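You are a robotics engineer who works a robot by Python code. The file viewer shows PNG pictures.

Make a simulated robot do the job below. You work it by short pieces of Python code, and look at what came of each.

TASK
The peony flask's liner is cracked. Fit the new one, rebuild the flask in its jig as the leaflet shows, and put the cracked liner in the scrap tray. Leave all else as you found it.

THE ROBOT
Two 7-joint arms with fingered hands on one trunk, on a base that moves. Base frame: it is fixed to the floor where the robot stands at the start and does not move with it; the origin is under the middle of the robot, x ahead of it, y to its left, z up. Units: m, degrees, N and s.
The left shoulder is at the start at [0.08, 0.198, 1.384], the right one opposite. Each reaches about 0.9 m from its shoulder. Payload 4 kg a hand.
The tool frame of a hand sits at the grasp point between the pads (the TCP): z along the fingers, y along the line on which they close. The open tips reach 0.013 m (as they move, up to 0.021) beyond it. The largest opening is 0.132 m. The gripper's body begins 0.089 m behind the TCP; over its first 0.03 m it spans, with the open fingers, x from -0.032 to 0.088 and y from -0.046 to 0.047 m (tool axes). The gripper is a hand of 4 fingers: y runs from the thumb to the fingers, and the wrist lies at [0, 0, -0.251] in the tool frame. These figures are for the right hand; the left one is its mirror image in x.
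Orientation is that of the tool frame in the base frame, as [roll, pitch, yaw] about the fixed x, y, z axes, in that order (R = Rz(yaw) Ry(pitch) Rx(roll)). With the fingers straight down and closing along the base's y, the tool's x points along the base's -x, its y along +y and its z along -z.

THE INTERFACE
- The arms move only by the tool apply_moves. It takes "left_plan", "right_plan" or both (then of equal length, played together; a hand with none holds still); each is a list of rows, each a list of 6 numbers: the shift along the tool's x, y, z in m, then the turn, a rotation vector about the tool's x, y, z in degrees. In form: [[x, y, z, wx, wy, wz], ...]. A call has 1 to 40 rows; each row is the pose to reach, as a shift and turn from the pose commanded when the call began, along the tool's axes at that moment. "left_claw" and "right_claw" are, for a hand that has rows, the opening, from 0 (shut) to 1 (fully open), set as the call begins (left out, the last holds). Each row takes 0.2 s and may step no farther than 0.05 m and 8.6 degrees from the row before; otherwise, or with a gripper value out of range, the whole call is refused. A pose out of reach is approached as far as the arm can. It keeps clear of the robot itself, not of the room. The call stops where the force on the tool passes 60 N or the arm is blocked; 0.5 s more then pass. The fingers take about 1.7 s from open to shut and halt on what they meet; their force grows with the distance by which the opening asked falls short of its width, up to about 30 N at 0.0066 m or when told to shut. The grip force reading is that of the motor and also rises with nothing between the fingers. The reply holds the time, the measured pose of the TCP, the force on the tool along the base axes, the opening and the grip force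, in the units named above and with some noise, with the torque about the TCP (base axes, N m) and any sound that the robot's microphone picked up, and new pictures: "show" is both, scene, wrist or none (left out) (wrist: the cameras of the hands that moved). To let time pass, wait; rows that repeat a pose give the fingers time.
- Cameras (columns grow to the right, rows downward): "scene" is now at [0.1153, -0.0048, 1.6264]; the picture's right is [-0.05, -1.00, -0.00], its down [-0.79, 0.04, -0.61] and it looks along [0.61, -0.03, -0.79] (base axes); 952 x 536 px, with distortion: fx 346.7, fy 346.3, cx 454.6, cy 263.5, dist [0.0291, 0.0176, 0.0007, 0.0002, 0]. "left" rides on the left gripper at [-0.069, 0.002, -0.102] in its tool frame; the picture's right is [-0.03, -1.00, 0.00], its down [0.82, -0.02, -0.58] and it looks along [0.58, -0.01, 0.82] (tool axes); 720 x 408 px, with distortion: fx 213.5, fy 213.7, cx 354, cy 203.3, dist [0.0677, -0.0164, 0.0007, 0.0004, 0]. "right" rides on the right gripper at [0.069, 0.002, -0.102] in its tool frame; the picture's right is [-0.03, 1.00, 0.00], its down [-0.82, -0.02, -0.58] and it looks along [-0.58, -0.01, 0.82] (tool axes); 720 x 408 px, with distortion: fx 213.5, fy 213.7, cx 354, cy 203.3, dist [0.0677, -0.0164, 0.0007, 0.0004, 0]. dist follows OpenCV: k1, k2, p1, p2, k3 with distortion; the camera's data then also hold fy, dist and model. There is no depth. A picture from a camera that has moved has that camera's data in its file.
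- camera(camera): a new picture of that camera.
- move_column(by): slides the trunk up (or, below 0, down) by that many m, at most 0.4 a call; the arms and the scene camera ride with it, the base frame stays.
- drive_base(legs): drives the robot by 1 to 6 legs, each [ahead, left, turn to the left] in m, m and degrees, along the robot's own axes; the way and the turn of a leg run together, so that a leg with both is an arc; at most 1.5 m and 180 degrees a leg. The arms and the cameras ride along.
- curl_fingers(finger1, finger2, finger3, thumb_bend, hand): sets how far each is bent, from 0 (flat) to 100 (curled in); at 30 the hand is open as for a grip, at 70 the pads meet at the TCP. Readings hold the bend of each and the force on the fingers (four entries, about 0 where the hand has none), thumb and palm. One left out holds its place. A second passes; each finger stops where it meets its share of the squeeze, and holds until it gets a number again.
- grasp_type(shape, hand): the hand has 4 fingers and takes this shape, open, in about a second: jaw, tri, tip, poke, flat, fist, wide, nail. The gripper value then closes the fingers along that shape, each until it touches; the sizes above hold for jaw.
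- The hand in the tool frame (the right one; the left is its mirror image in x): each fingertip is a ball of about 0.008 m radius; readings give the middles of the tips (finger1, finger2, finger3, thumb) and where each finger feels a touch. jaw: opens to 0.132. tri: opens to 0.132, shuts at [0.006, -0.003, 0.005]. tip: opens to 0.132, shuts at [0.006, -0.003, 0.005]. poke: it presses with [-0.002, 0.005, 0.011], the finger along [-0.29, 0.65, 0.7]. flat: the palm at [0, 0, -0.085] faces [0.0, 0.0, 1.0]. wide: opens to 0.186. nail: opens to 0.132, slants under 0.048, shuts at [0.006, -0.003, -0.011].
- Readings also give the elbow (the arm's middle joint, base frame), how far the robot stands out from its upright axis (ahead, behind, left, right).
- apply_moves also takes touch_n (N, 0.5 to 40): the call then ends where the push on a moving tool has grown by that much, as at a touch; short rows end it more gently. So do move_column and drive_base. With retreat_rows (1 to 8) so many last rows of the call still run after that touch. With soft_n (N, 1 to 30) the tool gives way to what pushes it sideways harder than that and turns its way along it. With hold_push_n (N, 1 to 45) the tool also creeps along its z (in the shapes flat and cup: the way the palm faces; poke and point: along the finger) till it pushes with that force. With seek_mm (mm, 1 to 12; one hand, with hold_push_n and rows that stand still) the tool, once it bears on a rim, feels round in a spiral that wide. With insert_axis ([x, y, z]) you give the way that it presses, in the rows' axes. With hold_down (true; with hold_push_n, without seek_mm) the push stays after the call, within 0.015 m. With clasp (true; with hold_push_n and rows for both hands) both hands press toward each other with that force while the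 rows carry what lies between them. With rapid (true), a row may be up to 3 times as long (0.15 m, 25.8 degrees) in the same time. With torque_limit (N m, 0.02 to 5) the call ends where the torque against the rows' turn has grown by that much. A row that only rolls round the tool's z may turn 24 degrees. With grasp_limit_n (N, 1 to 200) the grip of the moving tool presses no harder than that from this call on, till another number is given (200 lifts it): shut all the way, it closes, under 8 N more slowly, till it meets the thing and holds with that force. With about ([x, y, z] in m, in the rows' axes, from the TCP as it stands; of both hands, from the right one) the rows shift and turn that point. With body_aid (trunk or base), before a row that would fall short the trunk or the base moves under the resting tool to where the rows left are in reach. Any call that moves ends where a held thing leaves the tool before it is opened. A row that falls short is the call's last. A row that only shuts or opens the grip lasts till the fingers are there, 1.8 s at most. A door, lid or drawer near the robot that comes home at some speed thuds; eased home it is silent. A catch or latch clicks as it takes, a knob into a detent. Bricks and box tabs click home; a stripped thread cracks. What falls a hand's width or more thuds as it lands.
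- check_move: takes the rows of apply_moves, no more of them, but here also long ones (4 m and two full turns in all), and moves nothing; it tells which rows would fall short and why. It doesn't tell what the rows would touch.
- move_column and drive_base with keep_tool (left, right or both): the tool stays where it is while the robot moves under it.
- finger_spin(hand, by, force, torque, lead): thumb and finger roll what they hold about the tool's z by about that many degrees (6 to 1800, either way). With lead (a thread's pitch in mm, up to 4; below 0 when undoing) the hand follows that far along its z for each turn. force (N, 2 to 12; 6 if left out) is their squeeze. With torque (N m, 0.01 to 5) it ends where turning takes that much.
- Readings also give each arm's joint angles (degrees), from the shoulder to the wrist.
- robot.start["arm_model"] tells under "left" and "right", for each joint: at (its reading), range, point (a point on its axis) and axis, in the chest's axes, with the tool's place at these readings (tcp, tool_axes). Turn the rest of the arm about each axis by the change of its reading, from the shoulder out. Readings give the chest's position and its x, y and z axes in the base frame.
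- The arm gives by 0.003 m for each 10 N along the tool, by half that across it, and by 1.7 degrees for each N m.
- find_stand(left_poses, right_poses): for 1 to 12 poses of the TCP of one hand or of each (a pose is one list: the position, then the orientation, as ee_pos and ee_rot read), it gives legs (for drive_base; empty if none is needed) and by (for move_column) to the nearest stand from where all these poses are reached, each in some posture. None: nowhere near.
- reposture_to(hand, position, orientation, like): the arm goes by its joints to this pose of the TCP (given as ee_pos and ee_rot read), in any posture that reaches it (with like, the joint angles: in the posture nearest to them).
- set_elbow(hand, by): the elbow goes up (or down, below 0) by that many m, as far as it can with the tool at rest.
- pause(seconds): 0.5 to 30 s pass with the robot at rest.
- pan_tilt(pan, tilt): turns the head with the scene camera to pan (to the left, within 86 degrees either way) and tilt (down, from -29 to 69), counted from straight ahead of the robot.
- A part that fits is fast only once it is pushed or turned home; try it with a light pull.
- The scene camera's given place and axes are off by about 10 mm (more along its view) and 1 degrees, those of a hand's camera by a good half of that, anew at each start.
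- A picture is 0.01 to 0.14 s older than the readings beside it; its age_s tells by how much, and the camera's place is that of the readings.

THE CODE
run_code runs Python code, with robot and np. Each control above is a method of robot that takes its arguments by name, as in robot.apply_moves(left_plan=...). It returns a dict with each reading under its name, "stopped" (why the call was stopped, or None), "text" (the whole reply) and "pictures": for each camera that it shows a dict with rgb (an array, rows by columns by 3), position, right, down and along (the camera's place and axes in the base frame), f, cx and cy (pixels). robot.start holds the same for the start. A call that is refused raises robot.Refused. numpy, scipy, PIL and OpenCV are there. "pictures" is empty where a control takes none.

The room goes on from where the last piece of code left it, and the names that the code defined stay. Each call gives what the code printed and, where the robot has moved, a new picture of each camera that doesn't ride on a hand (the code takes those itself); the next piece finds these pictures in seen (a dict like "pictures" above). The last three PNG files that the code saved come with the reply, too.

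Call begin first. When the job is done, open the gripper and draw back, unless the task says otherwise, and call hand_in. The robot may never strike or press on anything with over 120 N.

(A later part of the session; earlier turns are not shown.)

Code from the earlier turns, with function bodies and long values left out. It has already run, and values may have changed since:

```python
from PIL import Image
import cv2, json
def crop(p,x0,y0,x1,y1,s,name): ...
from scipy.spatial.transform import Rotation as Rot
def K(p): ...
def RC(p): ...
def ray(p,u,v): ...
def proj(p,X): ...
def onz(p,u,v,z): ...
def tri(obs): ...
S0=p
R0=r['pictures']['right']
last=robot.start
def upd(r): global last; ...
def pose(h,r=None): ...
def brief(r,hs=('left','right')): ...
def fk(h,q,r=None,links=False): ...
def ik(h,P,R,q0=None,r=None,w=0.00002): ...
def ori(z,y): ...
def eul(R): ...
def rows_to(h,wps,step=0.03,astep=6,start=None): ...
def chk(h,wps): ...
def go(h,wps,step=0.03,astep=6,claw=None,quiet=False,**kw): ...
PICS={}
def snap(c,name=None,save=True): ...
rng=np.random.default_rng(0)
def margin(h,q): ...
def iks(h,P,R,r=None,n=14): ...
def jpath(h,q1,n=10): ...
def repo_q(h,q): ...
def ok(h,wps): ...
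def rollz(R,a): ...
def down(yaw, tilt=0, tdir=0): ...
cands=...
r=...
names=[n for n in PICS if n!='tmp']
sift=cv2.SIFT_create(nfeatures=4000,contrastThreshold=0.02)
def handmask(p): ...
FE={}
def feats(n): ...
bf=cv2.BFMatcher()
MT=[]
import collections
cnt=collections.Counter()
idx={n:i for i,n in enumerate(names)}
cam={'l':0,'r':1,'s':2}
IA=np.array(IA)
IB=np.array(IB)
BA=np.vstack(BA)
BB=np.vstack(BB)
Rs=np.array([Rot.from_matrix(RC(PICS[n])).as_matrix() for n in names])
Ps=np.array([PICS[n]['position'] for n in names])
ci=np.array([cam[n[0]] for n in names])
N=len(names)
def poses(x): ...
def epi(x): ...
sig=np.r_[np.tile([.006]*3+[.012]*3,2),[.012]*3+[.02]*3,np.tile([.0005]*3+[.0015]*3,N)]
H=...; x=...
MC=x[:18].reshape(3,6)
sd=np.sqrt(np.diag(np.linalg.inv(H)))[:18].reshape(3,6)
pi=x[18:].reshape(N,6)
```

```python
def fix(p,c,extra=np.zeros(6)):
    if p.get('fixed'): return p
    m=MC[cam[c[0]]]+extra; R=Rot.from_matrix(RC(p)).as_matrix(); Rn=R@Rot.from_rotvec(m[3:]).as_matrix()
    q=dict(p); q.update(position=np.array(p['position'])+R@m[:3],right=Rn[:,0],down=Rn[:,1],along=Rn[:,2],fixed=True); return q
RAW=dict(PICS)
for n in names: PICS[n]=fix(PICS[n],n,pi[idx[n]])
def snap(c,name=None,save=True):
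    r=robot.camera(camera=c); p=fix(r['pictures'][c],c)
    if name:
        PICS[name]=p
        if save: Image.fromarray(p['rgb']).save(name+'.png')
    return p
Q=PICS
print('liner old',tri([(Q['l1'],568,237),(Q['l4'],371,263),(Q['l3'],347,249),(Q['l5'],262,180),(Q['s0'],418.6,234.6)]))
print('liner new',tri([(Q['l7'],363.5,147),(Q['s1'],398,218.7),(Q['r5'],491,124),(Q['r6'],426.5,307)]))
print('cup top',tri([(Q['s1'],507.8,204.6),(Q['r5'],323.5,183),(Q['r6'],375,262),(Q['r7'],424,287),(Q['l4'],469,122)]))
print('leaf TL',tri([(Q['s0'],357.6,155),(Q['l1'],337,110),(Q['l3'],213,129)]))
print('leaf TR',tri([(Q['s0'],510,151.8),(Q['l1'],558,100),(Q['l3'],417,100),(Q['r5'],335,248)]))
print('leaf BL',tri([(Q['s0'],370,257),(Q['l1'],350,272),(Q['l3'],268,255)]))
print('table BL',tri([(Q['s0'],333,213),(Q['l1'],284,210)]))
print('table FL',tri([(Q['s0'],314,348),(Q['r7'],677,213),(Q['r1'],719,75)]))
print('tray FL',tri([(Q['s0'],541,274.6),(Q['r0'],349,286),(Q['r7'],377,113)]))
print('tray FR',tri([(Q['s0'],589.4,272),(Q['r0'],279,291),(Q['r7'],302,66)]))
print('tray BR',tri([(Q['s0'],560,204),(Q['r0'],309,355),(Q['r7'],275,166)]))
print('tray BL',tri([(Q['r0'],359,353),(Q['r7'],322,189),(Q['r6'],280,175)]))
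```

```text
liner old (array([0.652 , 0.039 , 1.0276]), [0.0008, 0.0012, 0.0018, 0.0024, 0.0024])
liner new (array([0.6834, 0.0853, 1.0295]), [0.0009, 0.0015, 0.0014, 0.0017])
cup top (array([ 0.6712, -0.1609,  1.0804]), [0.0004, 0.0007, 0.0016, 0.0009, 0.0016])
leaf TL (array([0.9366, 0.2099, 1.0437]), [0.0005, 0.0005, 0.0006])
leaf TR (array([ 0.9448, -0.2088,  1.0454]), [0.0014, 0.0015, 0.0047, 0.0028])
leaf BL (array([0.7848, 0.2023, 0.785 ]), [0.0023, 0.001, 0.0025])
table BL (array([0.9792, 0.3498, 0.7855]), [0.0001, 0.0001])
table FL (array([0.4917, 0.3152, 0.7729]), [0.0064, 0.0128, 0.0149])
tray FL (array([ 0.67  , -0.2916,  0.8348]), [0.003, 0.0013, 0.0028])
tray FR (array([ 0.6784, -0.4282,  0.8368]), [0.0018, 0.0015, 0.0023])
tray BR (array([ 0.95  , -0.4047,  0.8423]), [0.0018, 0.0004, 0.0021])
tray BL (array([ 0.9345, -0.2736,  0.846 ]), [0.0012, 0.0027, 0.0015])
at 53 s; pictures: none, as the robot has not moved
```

```python
def circ(c,z,r,n=72):
    a=np.linspace(0,2*np.pi,n+1); return np.c_[c[0]+r*np.cos(a),c[1]+r*np.sin(a),np.full(n+1,z)]
def rect_view(p,target,half,size=500,up=(0,0,1),curves=(),col=(0,255,0)):
    # virtual pinhole aimed at target; half = half extent (m) at the target's distance
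    o=np.array(p['position']); a=np.array(target,float)-o; D=np.linalg.norm(a); a/=D
    rr=np.cross(a,up); rr/=np.linalg.norm(rr); dd=np.cross(a,rr); f=size/2*D/half
    u,v=np.meshgrid(np.arange(size)-size/2,np.arange(size)-size/2)
    d=a+u[...,None]/f*rr+v[...,None]/f*dd
    c=d.reshape(-1,3)@RC(p); xn=c[:,0]/c[:,2]; yn=c[:,1]/c[:,2]; r2=xn**2+yn**2; k1,k2,p1,p2,k3=p['dist']
    rad=1+k1*r2+k2*r2**2
    mx=(xn*rad+2*p1*xn*yn+p2*(r2+2*xn**2))*p['f']+p['cx']; my=(yn*rad+p1*(r2+2*yn**2)+2*p2*xn*yn)*p['fy']+p['cy']
    bad=(c[:,2]<0.05)|(r2>5); mx[bad]=-10
    im=cv2.remap(p['rgb'],mx.reshape(size,size).astype(np.float32),my.reshape(size,size).astype(np.float32),cv2.INTER_CUBIC)
    for cv in curves:
        X=np.atleast_2d(cv)-o; uv=np.c_[X@rr,X@dd]/(X@a)[:,None]*f+size/2
        if len(uv)==1: cv2.drawMarker(im,tuple(int(round(t)) for t in uv[0]),col,cv2.MARKER_CROSS,10,1)
        else:
            for t in uv: cv2.circle(im,tuple(int(round(s*4)) for s in t),3,col,-1,cv2.LINE_AA,2)
    vp=dict(rgb=im,position=o,right=rr,down=dd,along=a,f=f,fy=f,cx=size/2,cy=size/2,dist=np.zeros(5),fixed=True)
    return vp
def views(ps,target,half,name='a.png',size=600,curves=(),cols=3,up=(0,0,1)):
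    vs=[rect_view(PICS[p] if isinstance(p,str) else p,target,half,size,up=up,curves=curves) for p in ps]
    ims=[v['rgb'] for v in vs]; cols=min(cols,len(ims))
    while len(ims)%cols: ims.append(np.zeros_like(ims[0]))
    Image.fromarray(np.vstack([np.hstack(ims[i:i+cols]) for i in range(0,len(ims),cols)])).save(name); return vs
FC=np.array([0.671,-0.161]); ZT=0.78
cv=[circ(FC,1.08,0.038),circ(FC,1.03,0.038),circ(FC,0.965,0.057),circ(FC,0.82,0.057),circ(FC,ZT+0.005,0.08)]
V=views(['s0','r1','r7','l5','r5','l1'],[*FC,0.93],0.19,curves=cv)
```

```text
at 53 s; pictures: a.png
```

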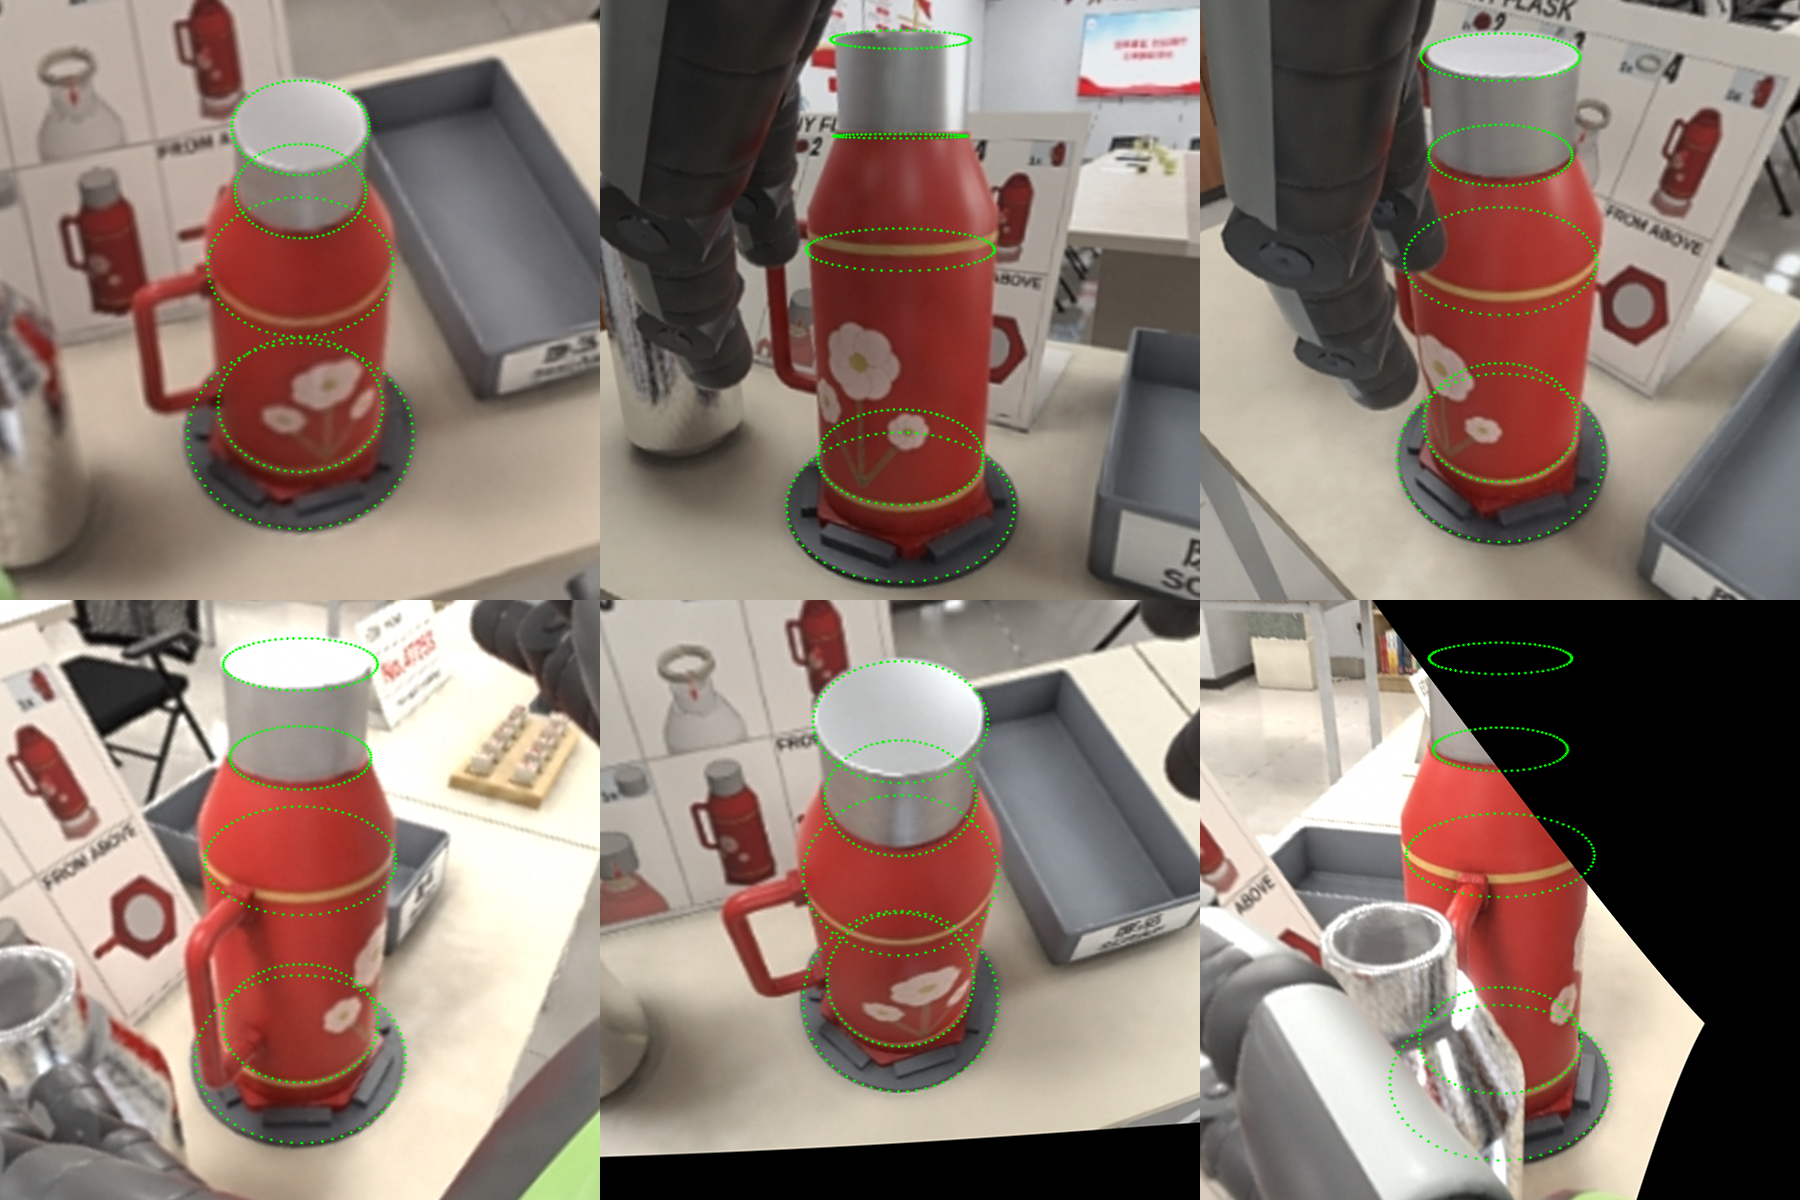

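```python
print(last['chest position'],last['trunk travel left (down, up)'])
rr=dict(last); rr['chest position']=[0,0,1.425]
for d in [0.3,0.35,0.4,0.45,0.5,0.54,0.58,0.61]:
    row=[]
    for z in [0.80,0.9,0.97,1.05,1.15,1.2,1.25,1.3]:
        best=None
        for q0 in ([0,0,80,30,115,155,0],[0,40,20,20,115,150,0]):
            q,e,a=ik('right',np.array([0.079+d,-0.197,z]),down(0),q0,rr)
            if best is None or e+a/300<best[1]+best[2]/300: best=(q,e,a)
        q,e,a=best
        row.append('ok%4d'%q[5] if e<0.001 and a<0.3 else '  -- '+' ')
    print(d,row)
```

```text
[0.0017, -0.0018, 1.4329] [-0.842, -0.002]
0.3 ['ok  96', 'ok 120', 'ok 159', 'ok 161', '  --  ', '  --  ', '  --  ', '  --  ']
0.35 ['ok  95', 'ok 119', 'ok 156', 'ok 158', '  --  ', '  --  ', '  --  ', '  --  ']
0.4 ['ok  94', 'ok 116', 'ok 133', 'ok 154', '  --  ', '  --  ', '  --  ', '  --  ']
0.45 ['ok  97', 'ok 113', 'ok 129', 'ok 148', 'ok 161', '  --  ', '  --  ', '  --  ']
0.5 ['ok  88', 'ok 116', 'ok 123', 'ok 141', 'ok 161', 'ok 161', '  --  ', '  --  ']
0.54 ['  --  ', 'ok 108', 'ok 126', 'ok 146', 'ok 161', 'ok 161', 'ok 161', '  --  ']
0.58 ['  --  ', 'ok  93', 'ok 115', 'ok 134', 'ok 156', 'ok 161', 'ok 161', 'ok 161']
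0.61 ['  --  ', '  --  ', 'ok 100', 'ok 123', 'ok 144', 'ok 152', 'ok 158', 'ok 161']
at 53 s; pictures: none, as the robot has not moved
```

```python
FC=np.array([0.672,-0.1605])
W=[([0.60,-0.27,1.17],down(15,10,0)),([*FC,1.15],down(0))]
if ok('right',W):
    go('right',W,step=0.02,astep=4); upd(robot.pause(seconds=0.5)); brief(last,('right',)); p=snap('right','c1')
    cv=[circ(FC,1.082,0.037),circ(FC,1.033,0.037),circ(FC,0.975,0.057)]
    views(['c1'],[*FC,1.05],0.08,curves=cv,size=800)
```

```text
right pos [0.6757, -0.1621, 1.1487] rot [-180.0, 0.2, 179.8] F [-0.1, 0.6, 0.5] T [0.02, 0.03, -0.01] open 0.1319 gf 0.1 q [-3.4, 46.5, 38.5, 23.8, 126.8, 139.1, 40.3]
right pos [0.6755, -0.1622, 1.1486] rot [-180.0, 0.1, 179.8] F [0.3, -0.6, 0.8] T [-0.02, 0.02, 0.01] open 0.1319 gf 0.0 q [-3.4, 46.5, 38.4, 23.8, 126.8, 139.0, 40.3]
at 57 s; pictures: scene, c1.png, a.png
```

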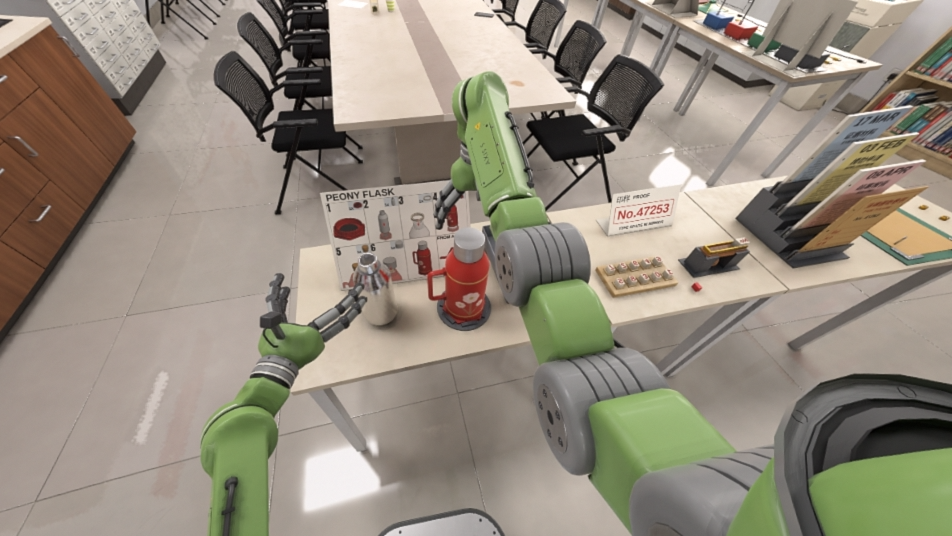

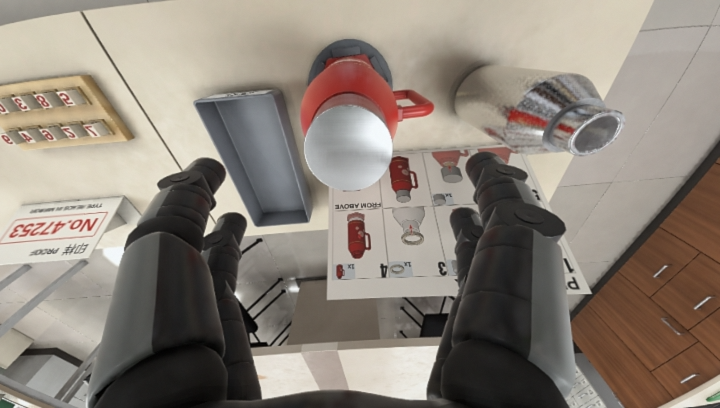

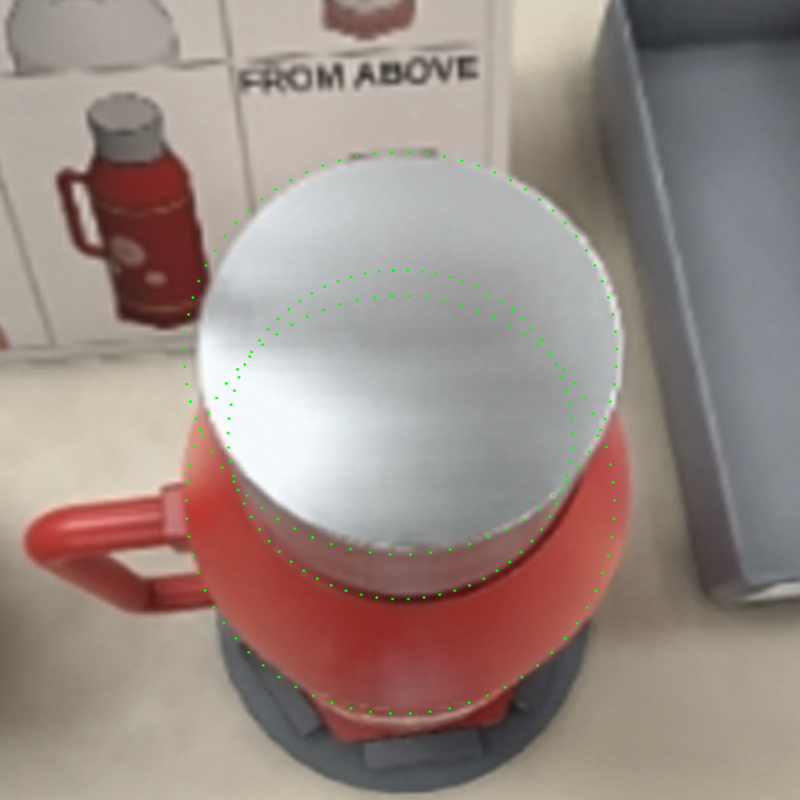

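```python
FC=np.array([0.672,-0.162])
def err(h,P,R):
    p_,R_=pose(h); return np.array(P)-p_,(R*R_.inv()).as_rotvec(degrees=True)
def goto(h,P,R,step=0.02,astep=4,tol=0.0006,atol=0.3,quiet=False,**kw):
    P=np.array(P,float)
    r=go(h,[(P,R)],step,astep,quiet=True,**kw)
    for k in range(2):
        if r['stopped']: break
        e,a=err(h,P,R)
        if np.linalg.norm(e)<tol and np.linalg.norm(a)<atol: break
        if np.linalg.norm(e)>0.012: print('large error',e,a); break
        rows=rows_to(h,[(P,R)]); r=upd(robot.apply_moves(**{h+'_plan':rows+[rows[-1]]}))
    if not quiet: brief(r,(h,))
    return r
def hand(h,r=None):
    r=r or last
    print('  ff',r[h+'_finger forces'],'bend',r[h+'_bend'],'tips',r[h+'_fingertips'])
    extra=[l for l in r['text'].split('\n') if not l.startswith(('left_','right_','time','trunk','robot x','stands','chest','head'))]
    if extra: print('  ',extra)
def hold(h,n=2,claw=None,**kw):
    a={h+'_plan':[[0]*6]*n}
    if claw is not None: a[h+'_claw']=claw
    r=upd(robot.apply_moves(**a,**kw)); brief(r,(h,)); hand(h); return r
goto('right',[*FC,1.11],down(0))
goto('right',[*FC,1.06],down(0),step=0.01,touch_n=4)
hold('right',10,claw=0,grasp_limit_n=14)
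snap('right','c2');
```

```text
right pos [0.673, -0.1616, 1.1113] rot [179.9, 0.0, -179.7] F [-0.1, -0.2, -0.8] T [0.0, -0.03, 0.0] open 0.1319 gf 0.0 q [-3.4, 43.3, 36.7, 25.6, 130.8, 133.5, 43.9]
right pos [0.6723, -0.163, 1.0608] rot [179.9, 0.2, 179.8] F [0.1, -0.4, 0.2] T [-0.01, 0.01, -0.03] open 0.1319 gf 0.1 q [-3.3, 41.7, 30.0, 29.5, 135.8, 125.9, 49.1]
right pos [0.6716, -0.1623, 1.0598] rot [179.9, 0.1, 179.8] F [-0.7, 0.7, -0.2] T [0.02, -0.01, -0.04] open 0.0575 gf 13.8 q [-3.3, 41.8, 29.9, 29.4, 135.9, 125.8, 49.2]
  ff [12.1, 11.5, 12.7, 0.1, 10.6, 0.0] bend [53.0, 51.0, 53.0, 53.0] tips [[0.0186, 0.0371, 0.0053], [-0.0183, 0.0393, 0.0044], [-0.0179, -0.0369, 0.005], [0.019, -0.0348, 0.0051]]
   ["right joints allow a turn about the tool's z of: [130.0, -230.0]"]
at 69 s; pictures: scene, c2.png
```

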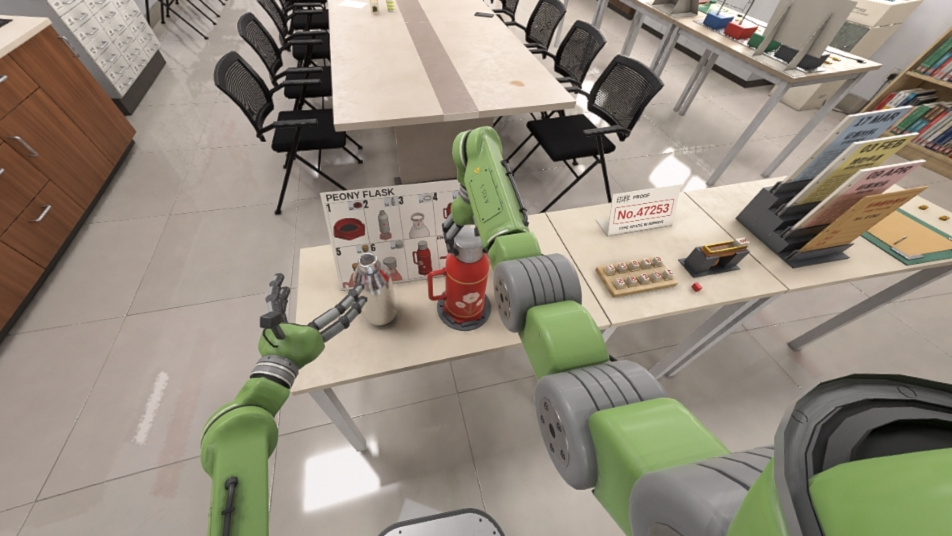

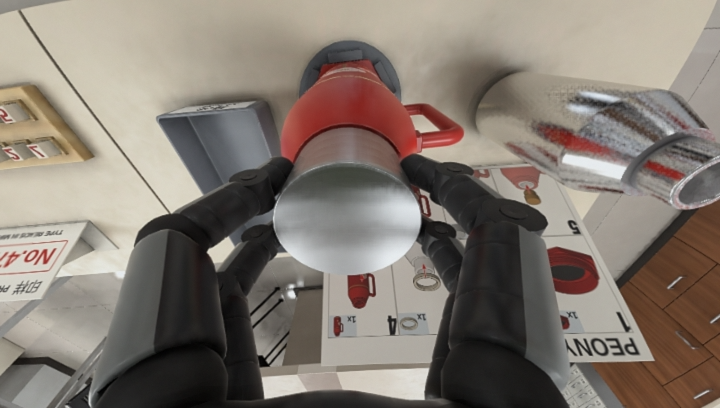

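```python
def rel(h,d,n=None,rot=(0,0,0),step=0.005,still=2,quiet=False,claw=None,**kw):
    # world-frame shift d and world-frame rotation vector rot (deg), relative to the commanded pose
    _,R_=pose(h); dl=R_.inv().apply(np.array(d,float)); wl=R_.inv().apply(np.array(rot,float))
    n=n or max(1,int(np.ceil(max(np.linalg.norm(dl)/step,np.linalg.norm(wl)/5))))
    rows=[[float(x) for x in np.r_[dl,wl]*i/n] for i in range(1,n+1)]; rows+= [rows[-1]]*still
    a={h+'_plan':rows}
    if claw is not None: a[h+'_claw']=claw
    r=upd(robot.apply_moves(**a,**kw))
    if not quiet: brief(r,(h,))
    snd=[l for l in r['text'].split('\n') if 'sound' in l.lower() or 'heard' in l.lower()]
    if snd: print(snd)
    return r
for k in range(3):
    r=rel('right',[0,0,0.004],step=0.002,touch_n=8)
    if r['stopped']: break
hand('right'); print(r['text'][-400:])
snap('right','c3');
```

```text
right pos [0.6713, -0.1641, 1.0608] rot [179.8, -0.1, 179.8] F [-0.3, 0.3, -6.1] T [-0.05, 0.0, 0.03] open 0.0572 gf 14.0 q [-3.3, 41.7, 30.2, 29.4, 135.6, 126.1, 48.9]
right pos [0.6734, -0.1639, 1.0656] rot [179.8, 0.0, 179.8] F [-0.1, 0.5, -0.5] T [0.02, -0.03, 0.02] open 0.0572 gf 13.4 q [-3.2, 42.1, 30.5, 29.1, 135.2, 126.8, 48.5]
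['heard: pop']
right pos [0.6727, -0.1633, 1.0713] rot [179.8, 0.0, 179.8] F [-0.5, 0.4, -0.8] T [-0.02, 0.0, -0.03] open 0.0572 gf 14.3 q [-3.2, 42.3, 31.0, 28.9, 134.8, 127.5, 48.1]
  ff [13.1, 12.4, 14.4, 0.0, 12.0, 0.0] bend [53.0, 51.0, 53.0, 53.0] tips [[0.0186, 0.0371, 0.0053], [-0.0183, 0.0393, 0.0044], [-0.0179, -0.0369, 0.005], [0.0191, -0.0356, 0.0046]]
   ["right joints allow a turn about the tool's z of: [130.0, -220.0]"]
.8, 127.5, 48.1]
right_elbow: [0.3634, -0.1813, 1.2944]
right joints allow a turn about the tool's z of: [130.0, -220.0]
trunk travel left (down, up): [-0.842, -0.002]
robot x, y, heading: [0.0001, -0.0012, 0.1]
stands out: [0.733, 0.275, 0.287, 0.275]
chest position: [0.003, 0.0002, 1.4326]
chest axes: [[1.0, 0.0, -0.0023], [0.0, 1.0, -0.0001], [0.0023, 0.0001, 1.0]]
head pan, tilt: [-10.0, 50.0]
at 73 s; pictures: scene, c3.png
```

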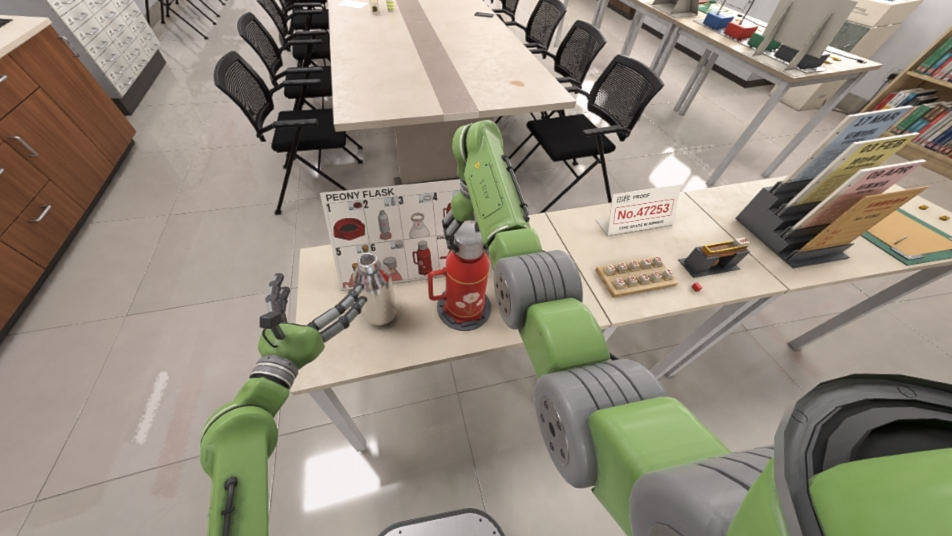

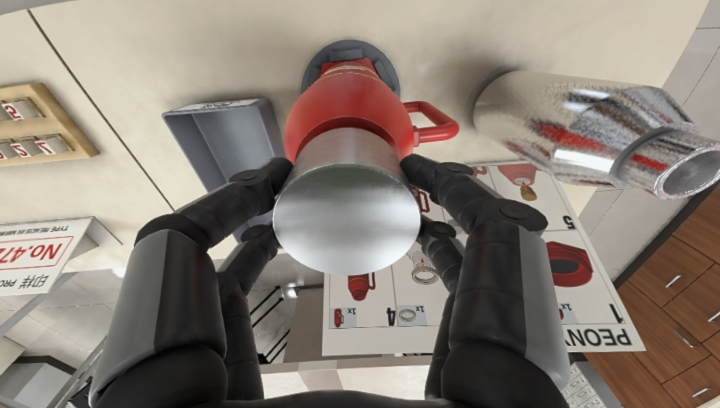

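```python
rel('right',[0,0,0.08],step=0.01)
goto('right',[0.60,-0.30,1.14],down(0))
upd(robot.pause(seconds=0.5))
snap('right','c4'); snap('scene','c5',save=False); snap('left','c6',save=False)
views(['c4','c5','c6'],[*FC,1.04],0.07,curves=[circ(FC,1.045,0.03)])
```

```text
right pos [0.6721, -0.1638, 1.153] rot [179.8, 0.0, 179.8] F [0.1, 0.6, -0.2] T [0.02, 0.0, -0.02] open 0.0572 gf 14.2 q [-3.2, 45.5, 40.5, 23.1, 126.2, 139.9, 39.6]
right pos [0.6007, -0.2995, 1.1397] rot [179.7, 0.2, 179.8] F [-0.6, 0.6, -1.1] T [0.05, 0.01, -0.02] open 0.0568 gf 14.4 q [11.4, 21.9, 67.3, 22.9, 121.6, 146.3, 20.1]
at 81 s; pictures: scene, c4.png, a.png
```

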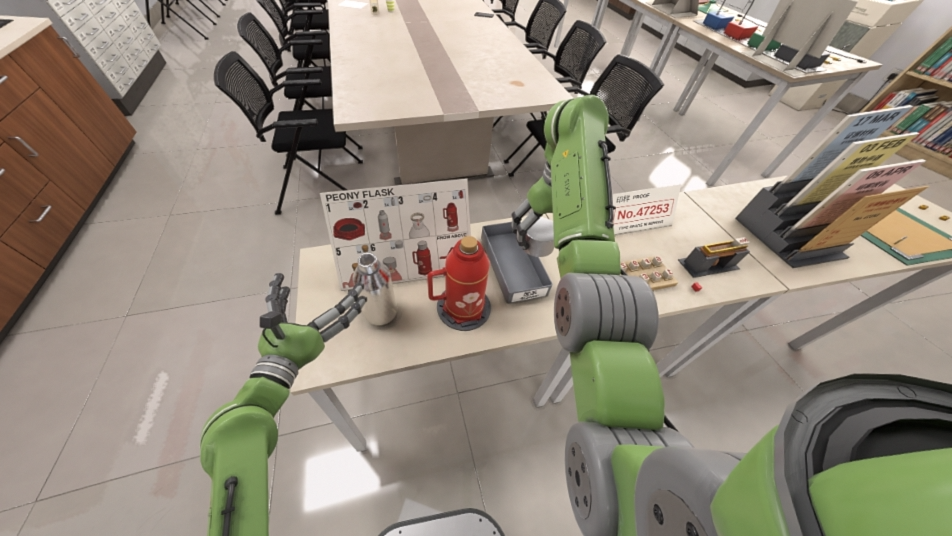

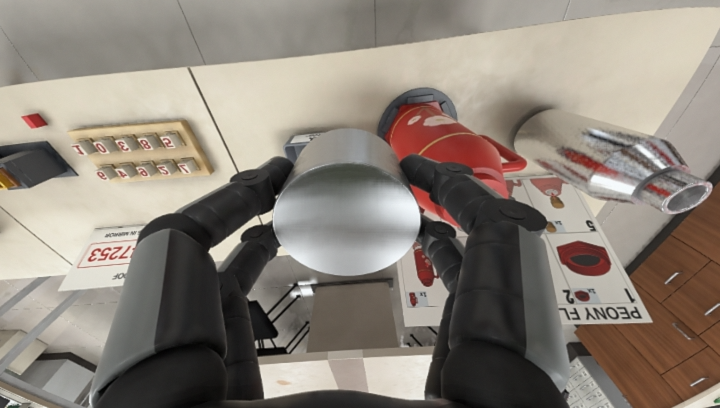

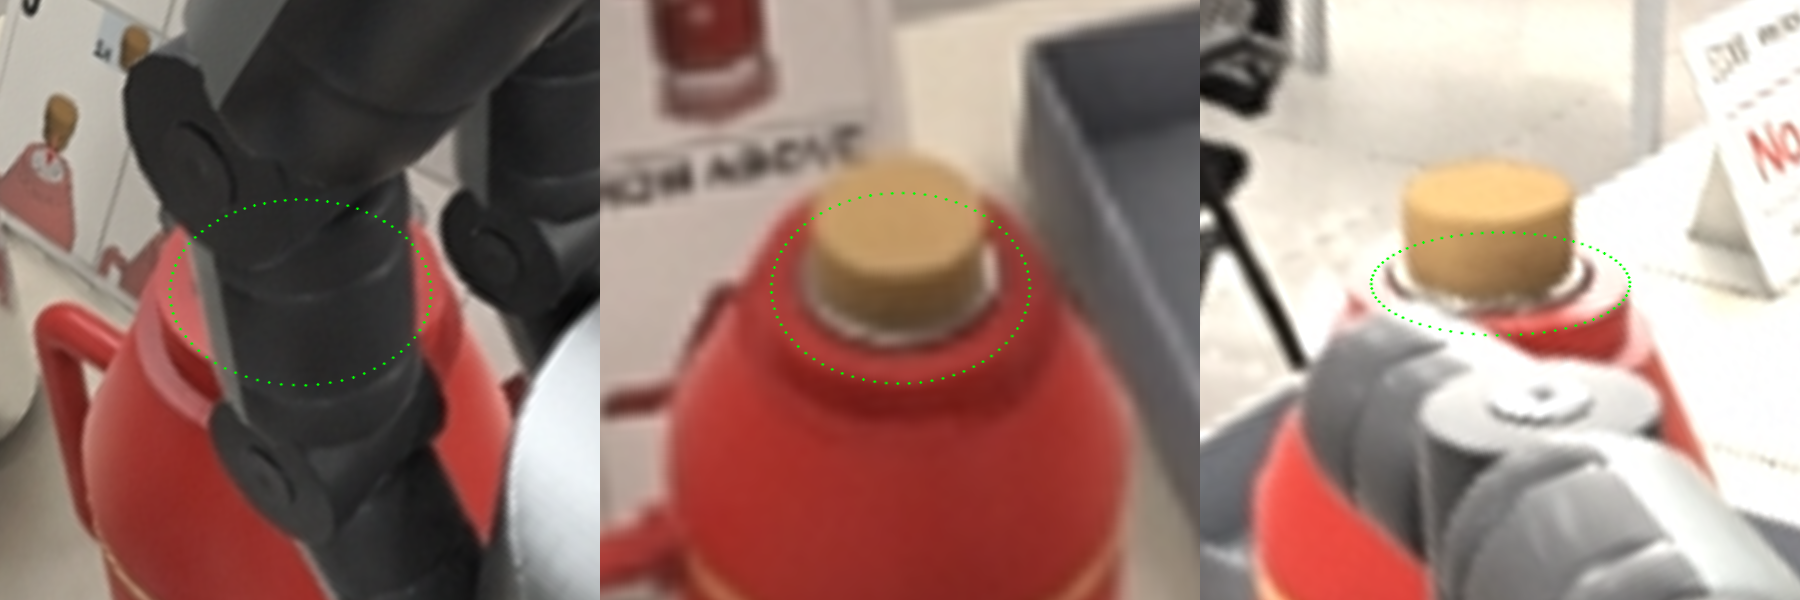

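```python
def ortho(p,z,xr=(0.45,1.05),yr=(-0.75,0.4),res=0.001,grid=0.1):
    xs=np.arange(xr[1],xr[0],-res); ys=np.arange(yr[1],yr[0],-res); Y,X=np.meshgrid(ys,xs)
    c=(np.stack([X,Y,np.full_like(X,z)],-1).reshape(-1,3)-p['position'])@RC(p)
    xn=c[:,0]/c[:,2]; yn=c[:,1]/c[:,2]; r2=xn**2+yn**2; k1,k2,p1,p2,k3=p['dist']; rad=1+k1*r2+k2*r2**2
    mx=(xn*rad+2*p1*xn*yn+p2*(r2+2*xn**2))*p['f']+p['cx']; my=(yn*rad+p1*(r2+2*yn**2)+2*p2*xn*yn)*p['fy']+p['cy']
    mx[(c[:,2]<0.03)|(r2>5)]=-10
    im=cv2.remap(p['rgb'],mx.reshape(X.shape).astype(np.float32),my.reshape(X.shape).astype(np.float32),cv2.INTER_CUBIC)
    if grid:
        ov=im.copy()
        for gx in np.arange(np.ceil(xr[0]/grid)*grid,xr[1],grid):
            v=int(round((xr[1]-gx)/res)); cv2.line(ov,(0,v),(im.shape[1],v),(0,200,255),1); cv2.putText(im,'%.2f'%gx,(2,v-2),0,0.45,(0,0,255),1);cv2.putText(ov,'%.2f'%gx,(2,v-2),0,0.45,(0,0,255),1)
        for gy in np.arange(np.ceil(yr[0]/grid)*grid,yr[1],grid):
            u=int(round((yr[1]-gy)/res)); cv2.line(ov,(u,0),(u,im.shape[0]),(0,200,255),1); cv2.putText(im,'%.2f'%gy,(u+2,12),0,0.45,(0,0,255),1);cv2.putText(ov,'%.2f'%gy,(u+2,12),0,0.45,(0,0,255),1)
        im=cv2.addWeighted(im,0.6,ov,0.4,0)
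    return im
Image.fromarray(np.vstack([ortho(PICS['s0'],0.78),ortho(PICS['c4'],0.78)])).save('a.png')
```

```text
at 81 s; pictures: a.png
```

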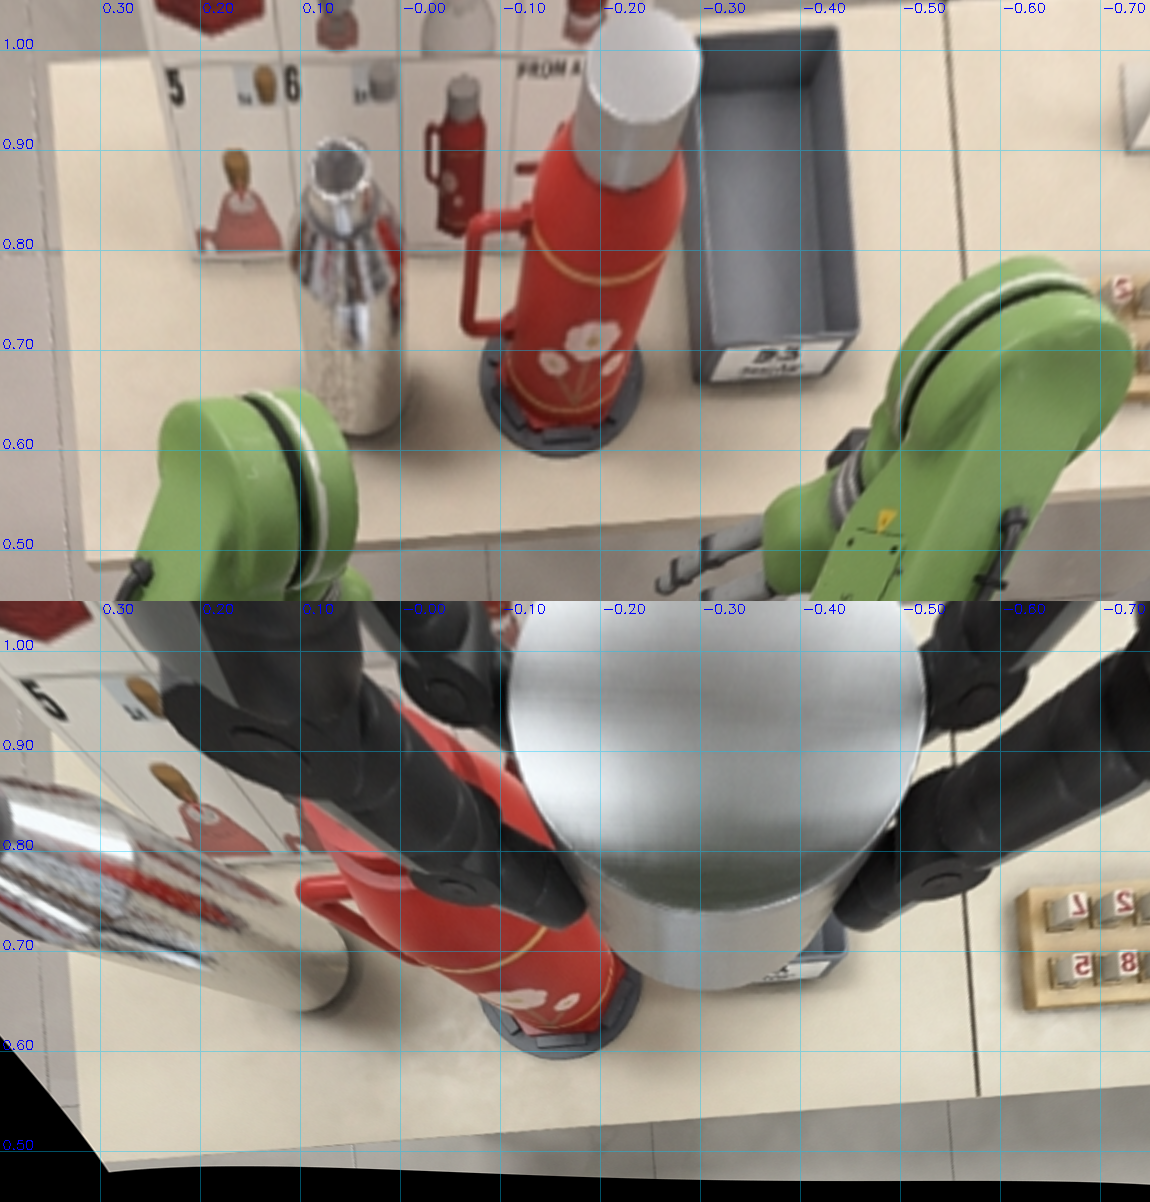

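```python
go('left',[([0.55,0.30,1.2],ori([1,0.0,-0.1],[0,1,0]))],step=0.02)
r=upd(robot.drive_base(legs=[[0.05,-0.115,0]])); brief(r); print(r['robot x, y, heading'],r['chest position'])
r=upd(robot.pan_tilt(pan=0,tilt=52)); upd(robot.pause(seconds=0.5))
snap('scene','d1',save=False); snap('left','d2',save=False); snap('right','d3',save=False)
cv=[circ(FC,1.046,0.03),circ(FC,1.068,0.02),circ(FC,0.975,0.057),circ(FC,0.82,0.057),circ(FC,ZT+0.005,0.08)]
views(['d1','d2','d3'],[*FC,0.93],0.19,curves=cv);
```

```text
left pos [0.5476, 0.2994, 1.1991] rot [175.8, 84.3, 176.0] F [-0.4, -0.3, 0.4] T [-0.01, 0.01, 0.0] open 0.1318 gf 0.0 q [25.3, -33.9, 35.7, 113.6, 53.4, -45.7, 64.5]
left pos [0.6002, 0.1797, 1.1997] rot [176.4, 84.3, 176.6] F [-0.5, 0.6, -0.1] T [0.01, -0.02, 0.02] open 0.1318 gf 0.2 q [25.2, -34.1, 35.6, 113.6, 53.3, -45.3, 64.6]
right pos [0.6487, -0.4219, 1.1391] rot [179.6, 0.3, 179.8] F [-0.5, 0.2, -0.4] T [-0.01, -0.01, 0.06] open 0.0568 gf 14.1 q [11.3, 21.5, 67.7, 23.1, 121.5, 146.3, 20.1]
[0.0482, -0.1167, -0.1] [0.0537, -0.121, 1.4324]
at 87 s; pictures: scene, a.png
```

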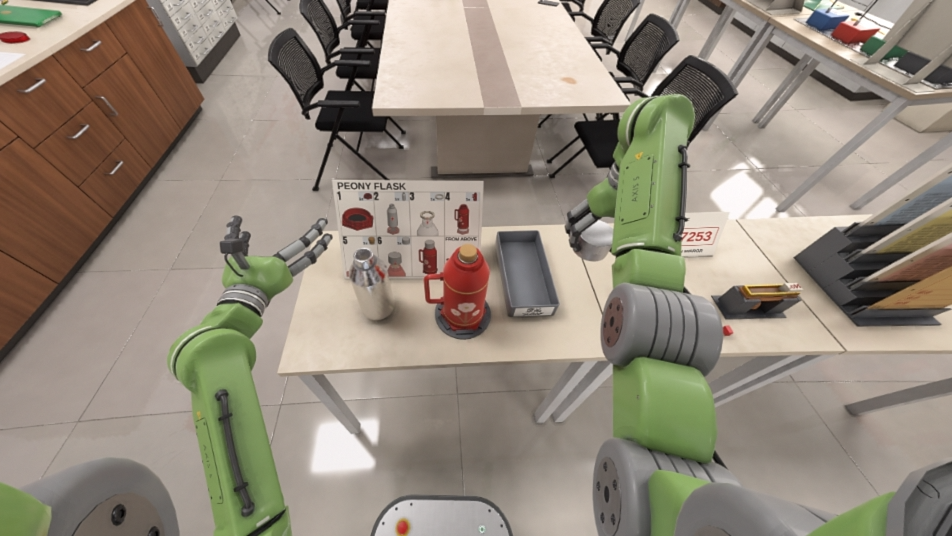

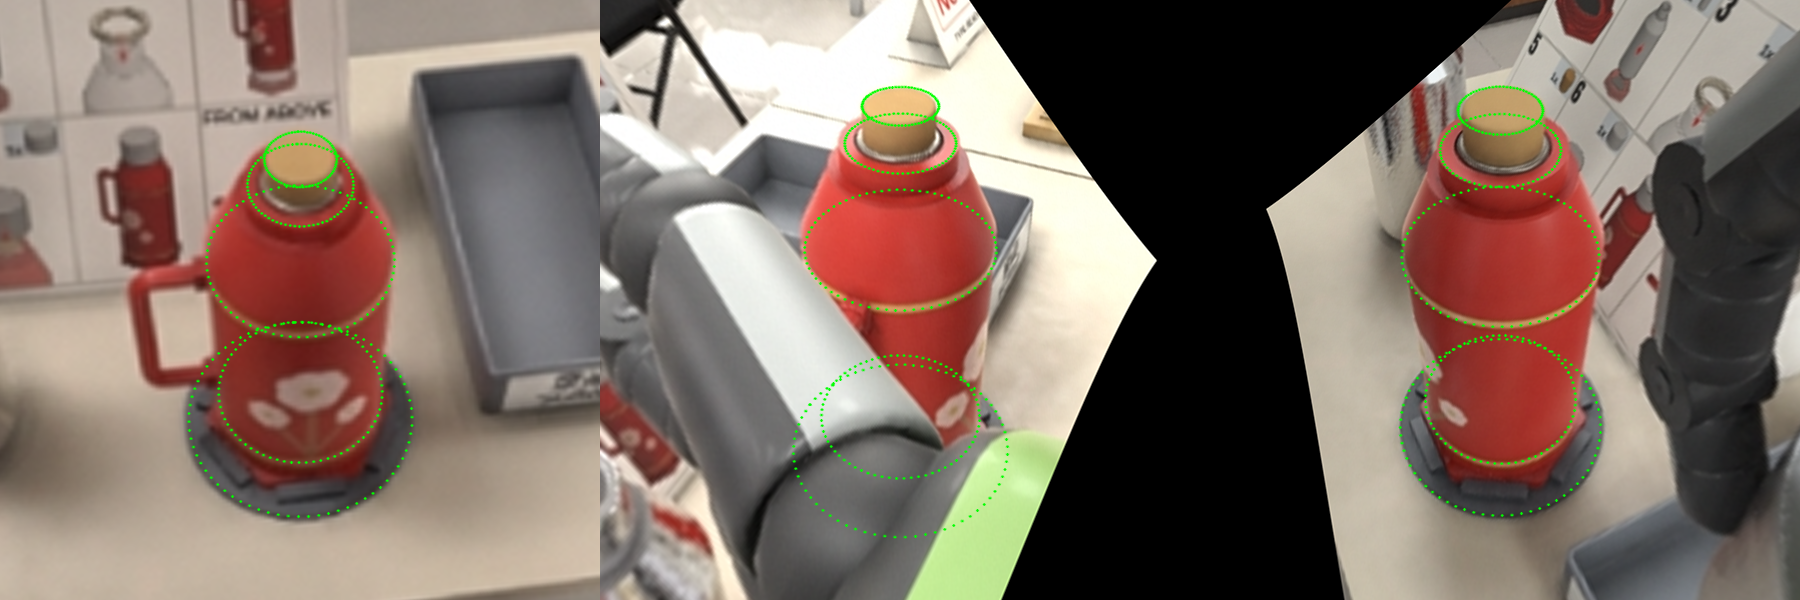

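```python
CUP=np.array([0.602,-0.365])
W=[([*CUP,1.05],down(0)),([*CUP,0.84],down(0))]
if ok('right',W+[([*CUP,0.80],down(0))]):
    go('right',W[:1],step=0.02); goto('right',[*CUP,0.84],down(0))
    snap('right','e1')
    r=rel('right',[0,0,-0.045],step=0.002,touch_n=2.5)
    hold('right',3)
```

```text
right pos [0.6019, -0.3653, 1.0518] rot [179.9, -0.1, 179.8] F [0.6, -0.2, -0.1] T [0.02, 0.02, -0.02] open 0.0568 gf 14.4 q [6.0, 1.9, 67.3, 39.8, 125.7, 140.5, 29.7]
right pos [0.602, -0.364, 0.8406] rot [179.8, -0.2, 179.9] F [-0.1, 0.7, -0.4] T [0.0, 0.0, 0.02] open 0.0567 gf 14.2 q [5.9, 13.0, 29.0, 40.4, 149.6, 99.3, 53.4]
STOPPED: stopped in row 20 (right hand): the force on the tool changed by as much as was asked; the commanded pose now lies on the row's line, as far along as the tool got
right pos [0.6033, -0.3645, 0.8078] rot [179.8, -0.2, -180.0] F [0.5, -0.8, -0.1] T [-0.01, 0.02, -0.01] open 0.0567 gf 13.9 q [5.9, 18.2, 21.8, 36.3, 153.0, 91.1, 56.9]
right pos [0.6027, -0.366, 0.8097] rot [179.8, -0.2, 179.9] F [0.2, 0.8, 0.4] T [-0.01, 0.02, 0.02] open 0.0567 gf 14.1 q [6.1, 18.0, 22.0, 36.4, 152.9, 91.4, 56.7]
  ff [13.1, 12.4, 15.8, 0.0, 12.4, 0.1] bend [53.0, 51.0, 53.0, 54.0] tips [[0.0173, 0.0358, 0.0047], [-0.0183, 0.0393, 0.0044], [-0.0176, -0.0375, 0.0043], [0.0199, -0.0349, 0.0051]]
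   ["right joints allow a turn about the tool's z of: [110.0, -230.0]"]
at 100 s; pictures: scene, e1.png
```

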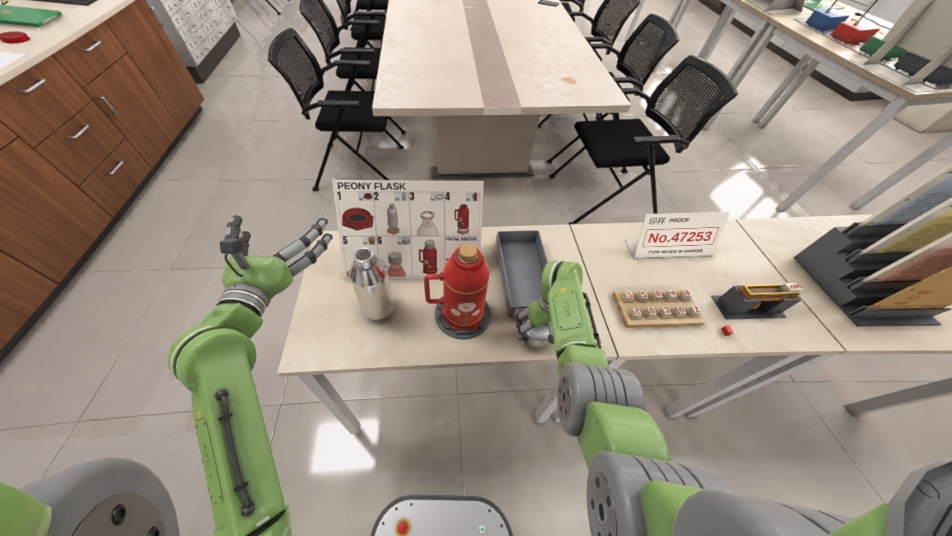

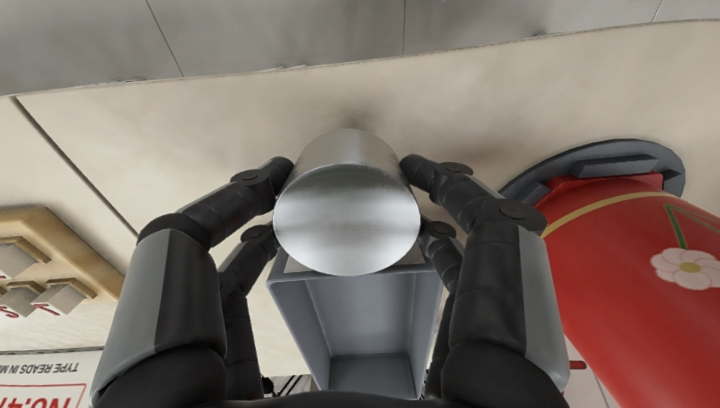

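```python
rel('right',[0,0,-0.0025],step=0.001)
CUP_POSE=pose('right')
hold('right',6,claw=0.75)
rel('right',[0,0,0.07],step=0.01)
snap('right','e2')
go('right',[([0.60,-0.42,1.1],down(0))],step=0.02)
# left arm: top-down postures over the jig
for yaw in (180,90,0,-90):
    print(yaw,iks('left',[*FC,1.06],down(yaw),n=10))
print(last['left_joint angles'])
```

```text
right pos [0.6016, -0.3647, 0.8071] rot [179.8, -0.2, 179.9] F [-0.3, -0.2, -1.0] T [0.03, -0.02, -0.01] open 0.0567 gf 14.2 q [6.0, 18.3, 21.6, 36.2, 153.1, 90.9, 56.9]
right pos [0.6016, -0.3646, 0.8073] rot [179.8, -0.2, 179.9] F [-0.3, 0.2, 0.3] T [0.03, 0.02, -0.03] open 0.0969 gf 0.0 q [6.0, 18.3, 21.6, 36.2, 153.1, 90.9, 56.9]
  ff [0.0, 0.0, 0.0, 0.0, 0.0, 0.1] bend [40.0, 40.0, 40.0, 41.0] tips [[0.018, 0.0566, 0.0051], [-0.0177, 0.0565, 0.0048], [-0.0181, -0.0566, 0.0053], [0.0188, -0.058, 0.0049]]
   ["right joints allow a turn about the tool's z of: [110.0, -230.0]"]
right pos [0.6021, -0.3646, 0.8748] rot [179.9, -0.2, -180.0] F [0.0, 0.2, -0.7] T [-0.01, -0.01, -0.02] open 0.0969 gf 0.0 q [5.9, 9.5, 34.8, 44.1, 145.8, 107.3, 49.7]
right pos [0.5974, -0.4192, 1.1016] rot [179.9, 0.1, 179.9] F [0.2, -0.3, 0.0] T [0.01, -0.03, 0.05] open 0.0969 gf 0.1 q [12.5, 4.8, 72.6, 36.3, 118.1, 150.2, 15.4]
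180 [[-24, 44, 28, 29, 44, -125, -22], [-24, 43, 38, 13, 141, 116, 75]]
90 [[-24, 43, 37, 16, 140, 118, -16], [-24, 47, 15, 42, 48, -131, -108]]
0 [[-24, 44, 41, 7, 143, 113, -103], [-24, 43, 40, 11, 38, -115, 152]]
-90 [[-24, 45, 43, 4, 36, -111, 60], [-24, 43, 29, 27, 137, 124, 161]]
[25.2, -34.0, 35.6, 113.5, 53.2, -45.3, 64.6]
at 109 s; pictures: scene, e2.png
```

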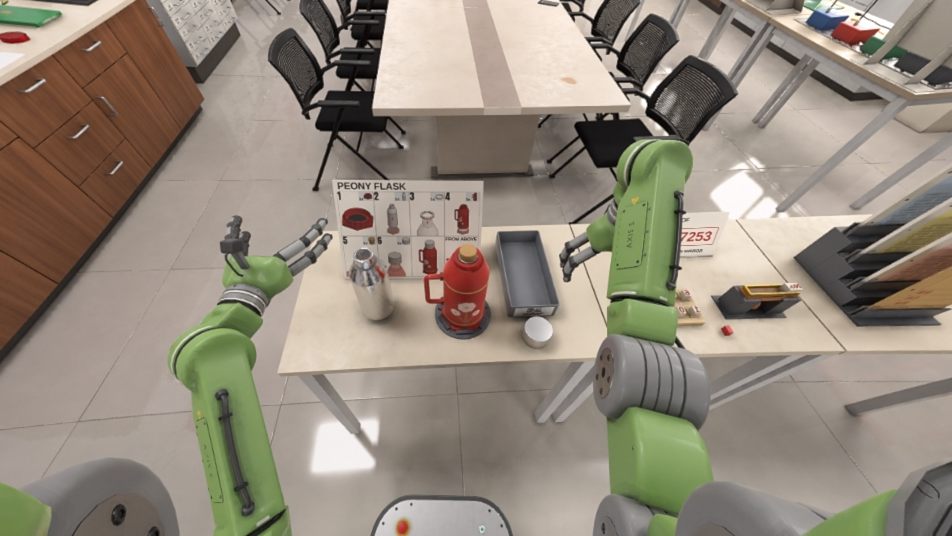

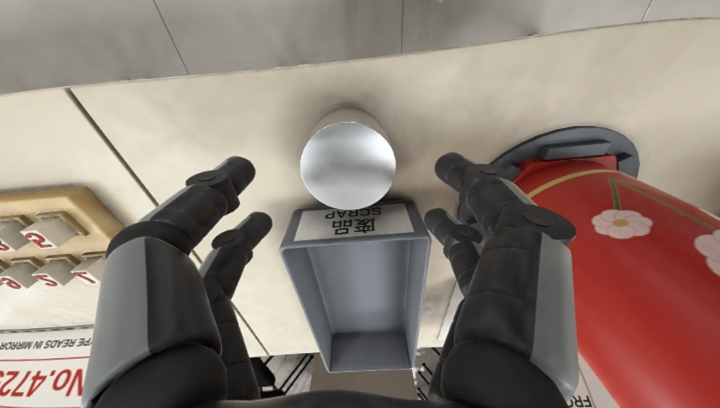

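```python
W1=[([0.66,0.18,1.2],down(330,60)),([0.68,0.16,1.19],down(280,30))]
W2=[([0.70,0.12,1.18],down(220,10)),([0.70,0.05,1.17],down(180,0))]
if ok('left',W1+W2):
    go('left',W1,step=0.02,astep=4); go('left',W2,step=0.02,astep=4)
    upd(robot.pause(seconds=0.5)); snap('left','f1')
```

```text
left pos [0.6799, 0.1598, 1.1923] rot [150.2, 5.3, 99.0] F [-0.2, 1.1, -0.6] T [0.02, -0.02, 0.01] open 0.1318 gf 0.0 q [10.9, 5.1, 59.9, 68.7, 52.9, -130.5, 49.6]
left pos [0.7001, 0.0511, 1.1708] rot [-179.6, 0.0, -0.1] F [-1.0, -0.3, -0.2] T [-0.02, 0.02, -0.04] open 0.1318 gf 0.1 q [-2.8, 38.3, 51.4, 23.5, 60.7, -148.9, -26.3]
at 121 s; pictures: scene, f1.png
```

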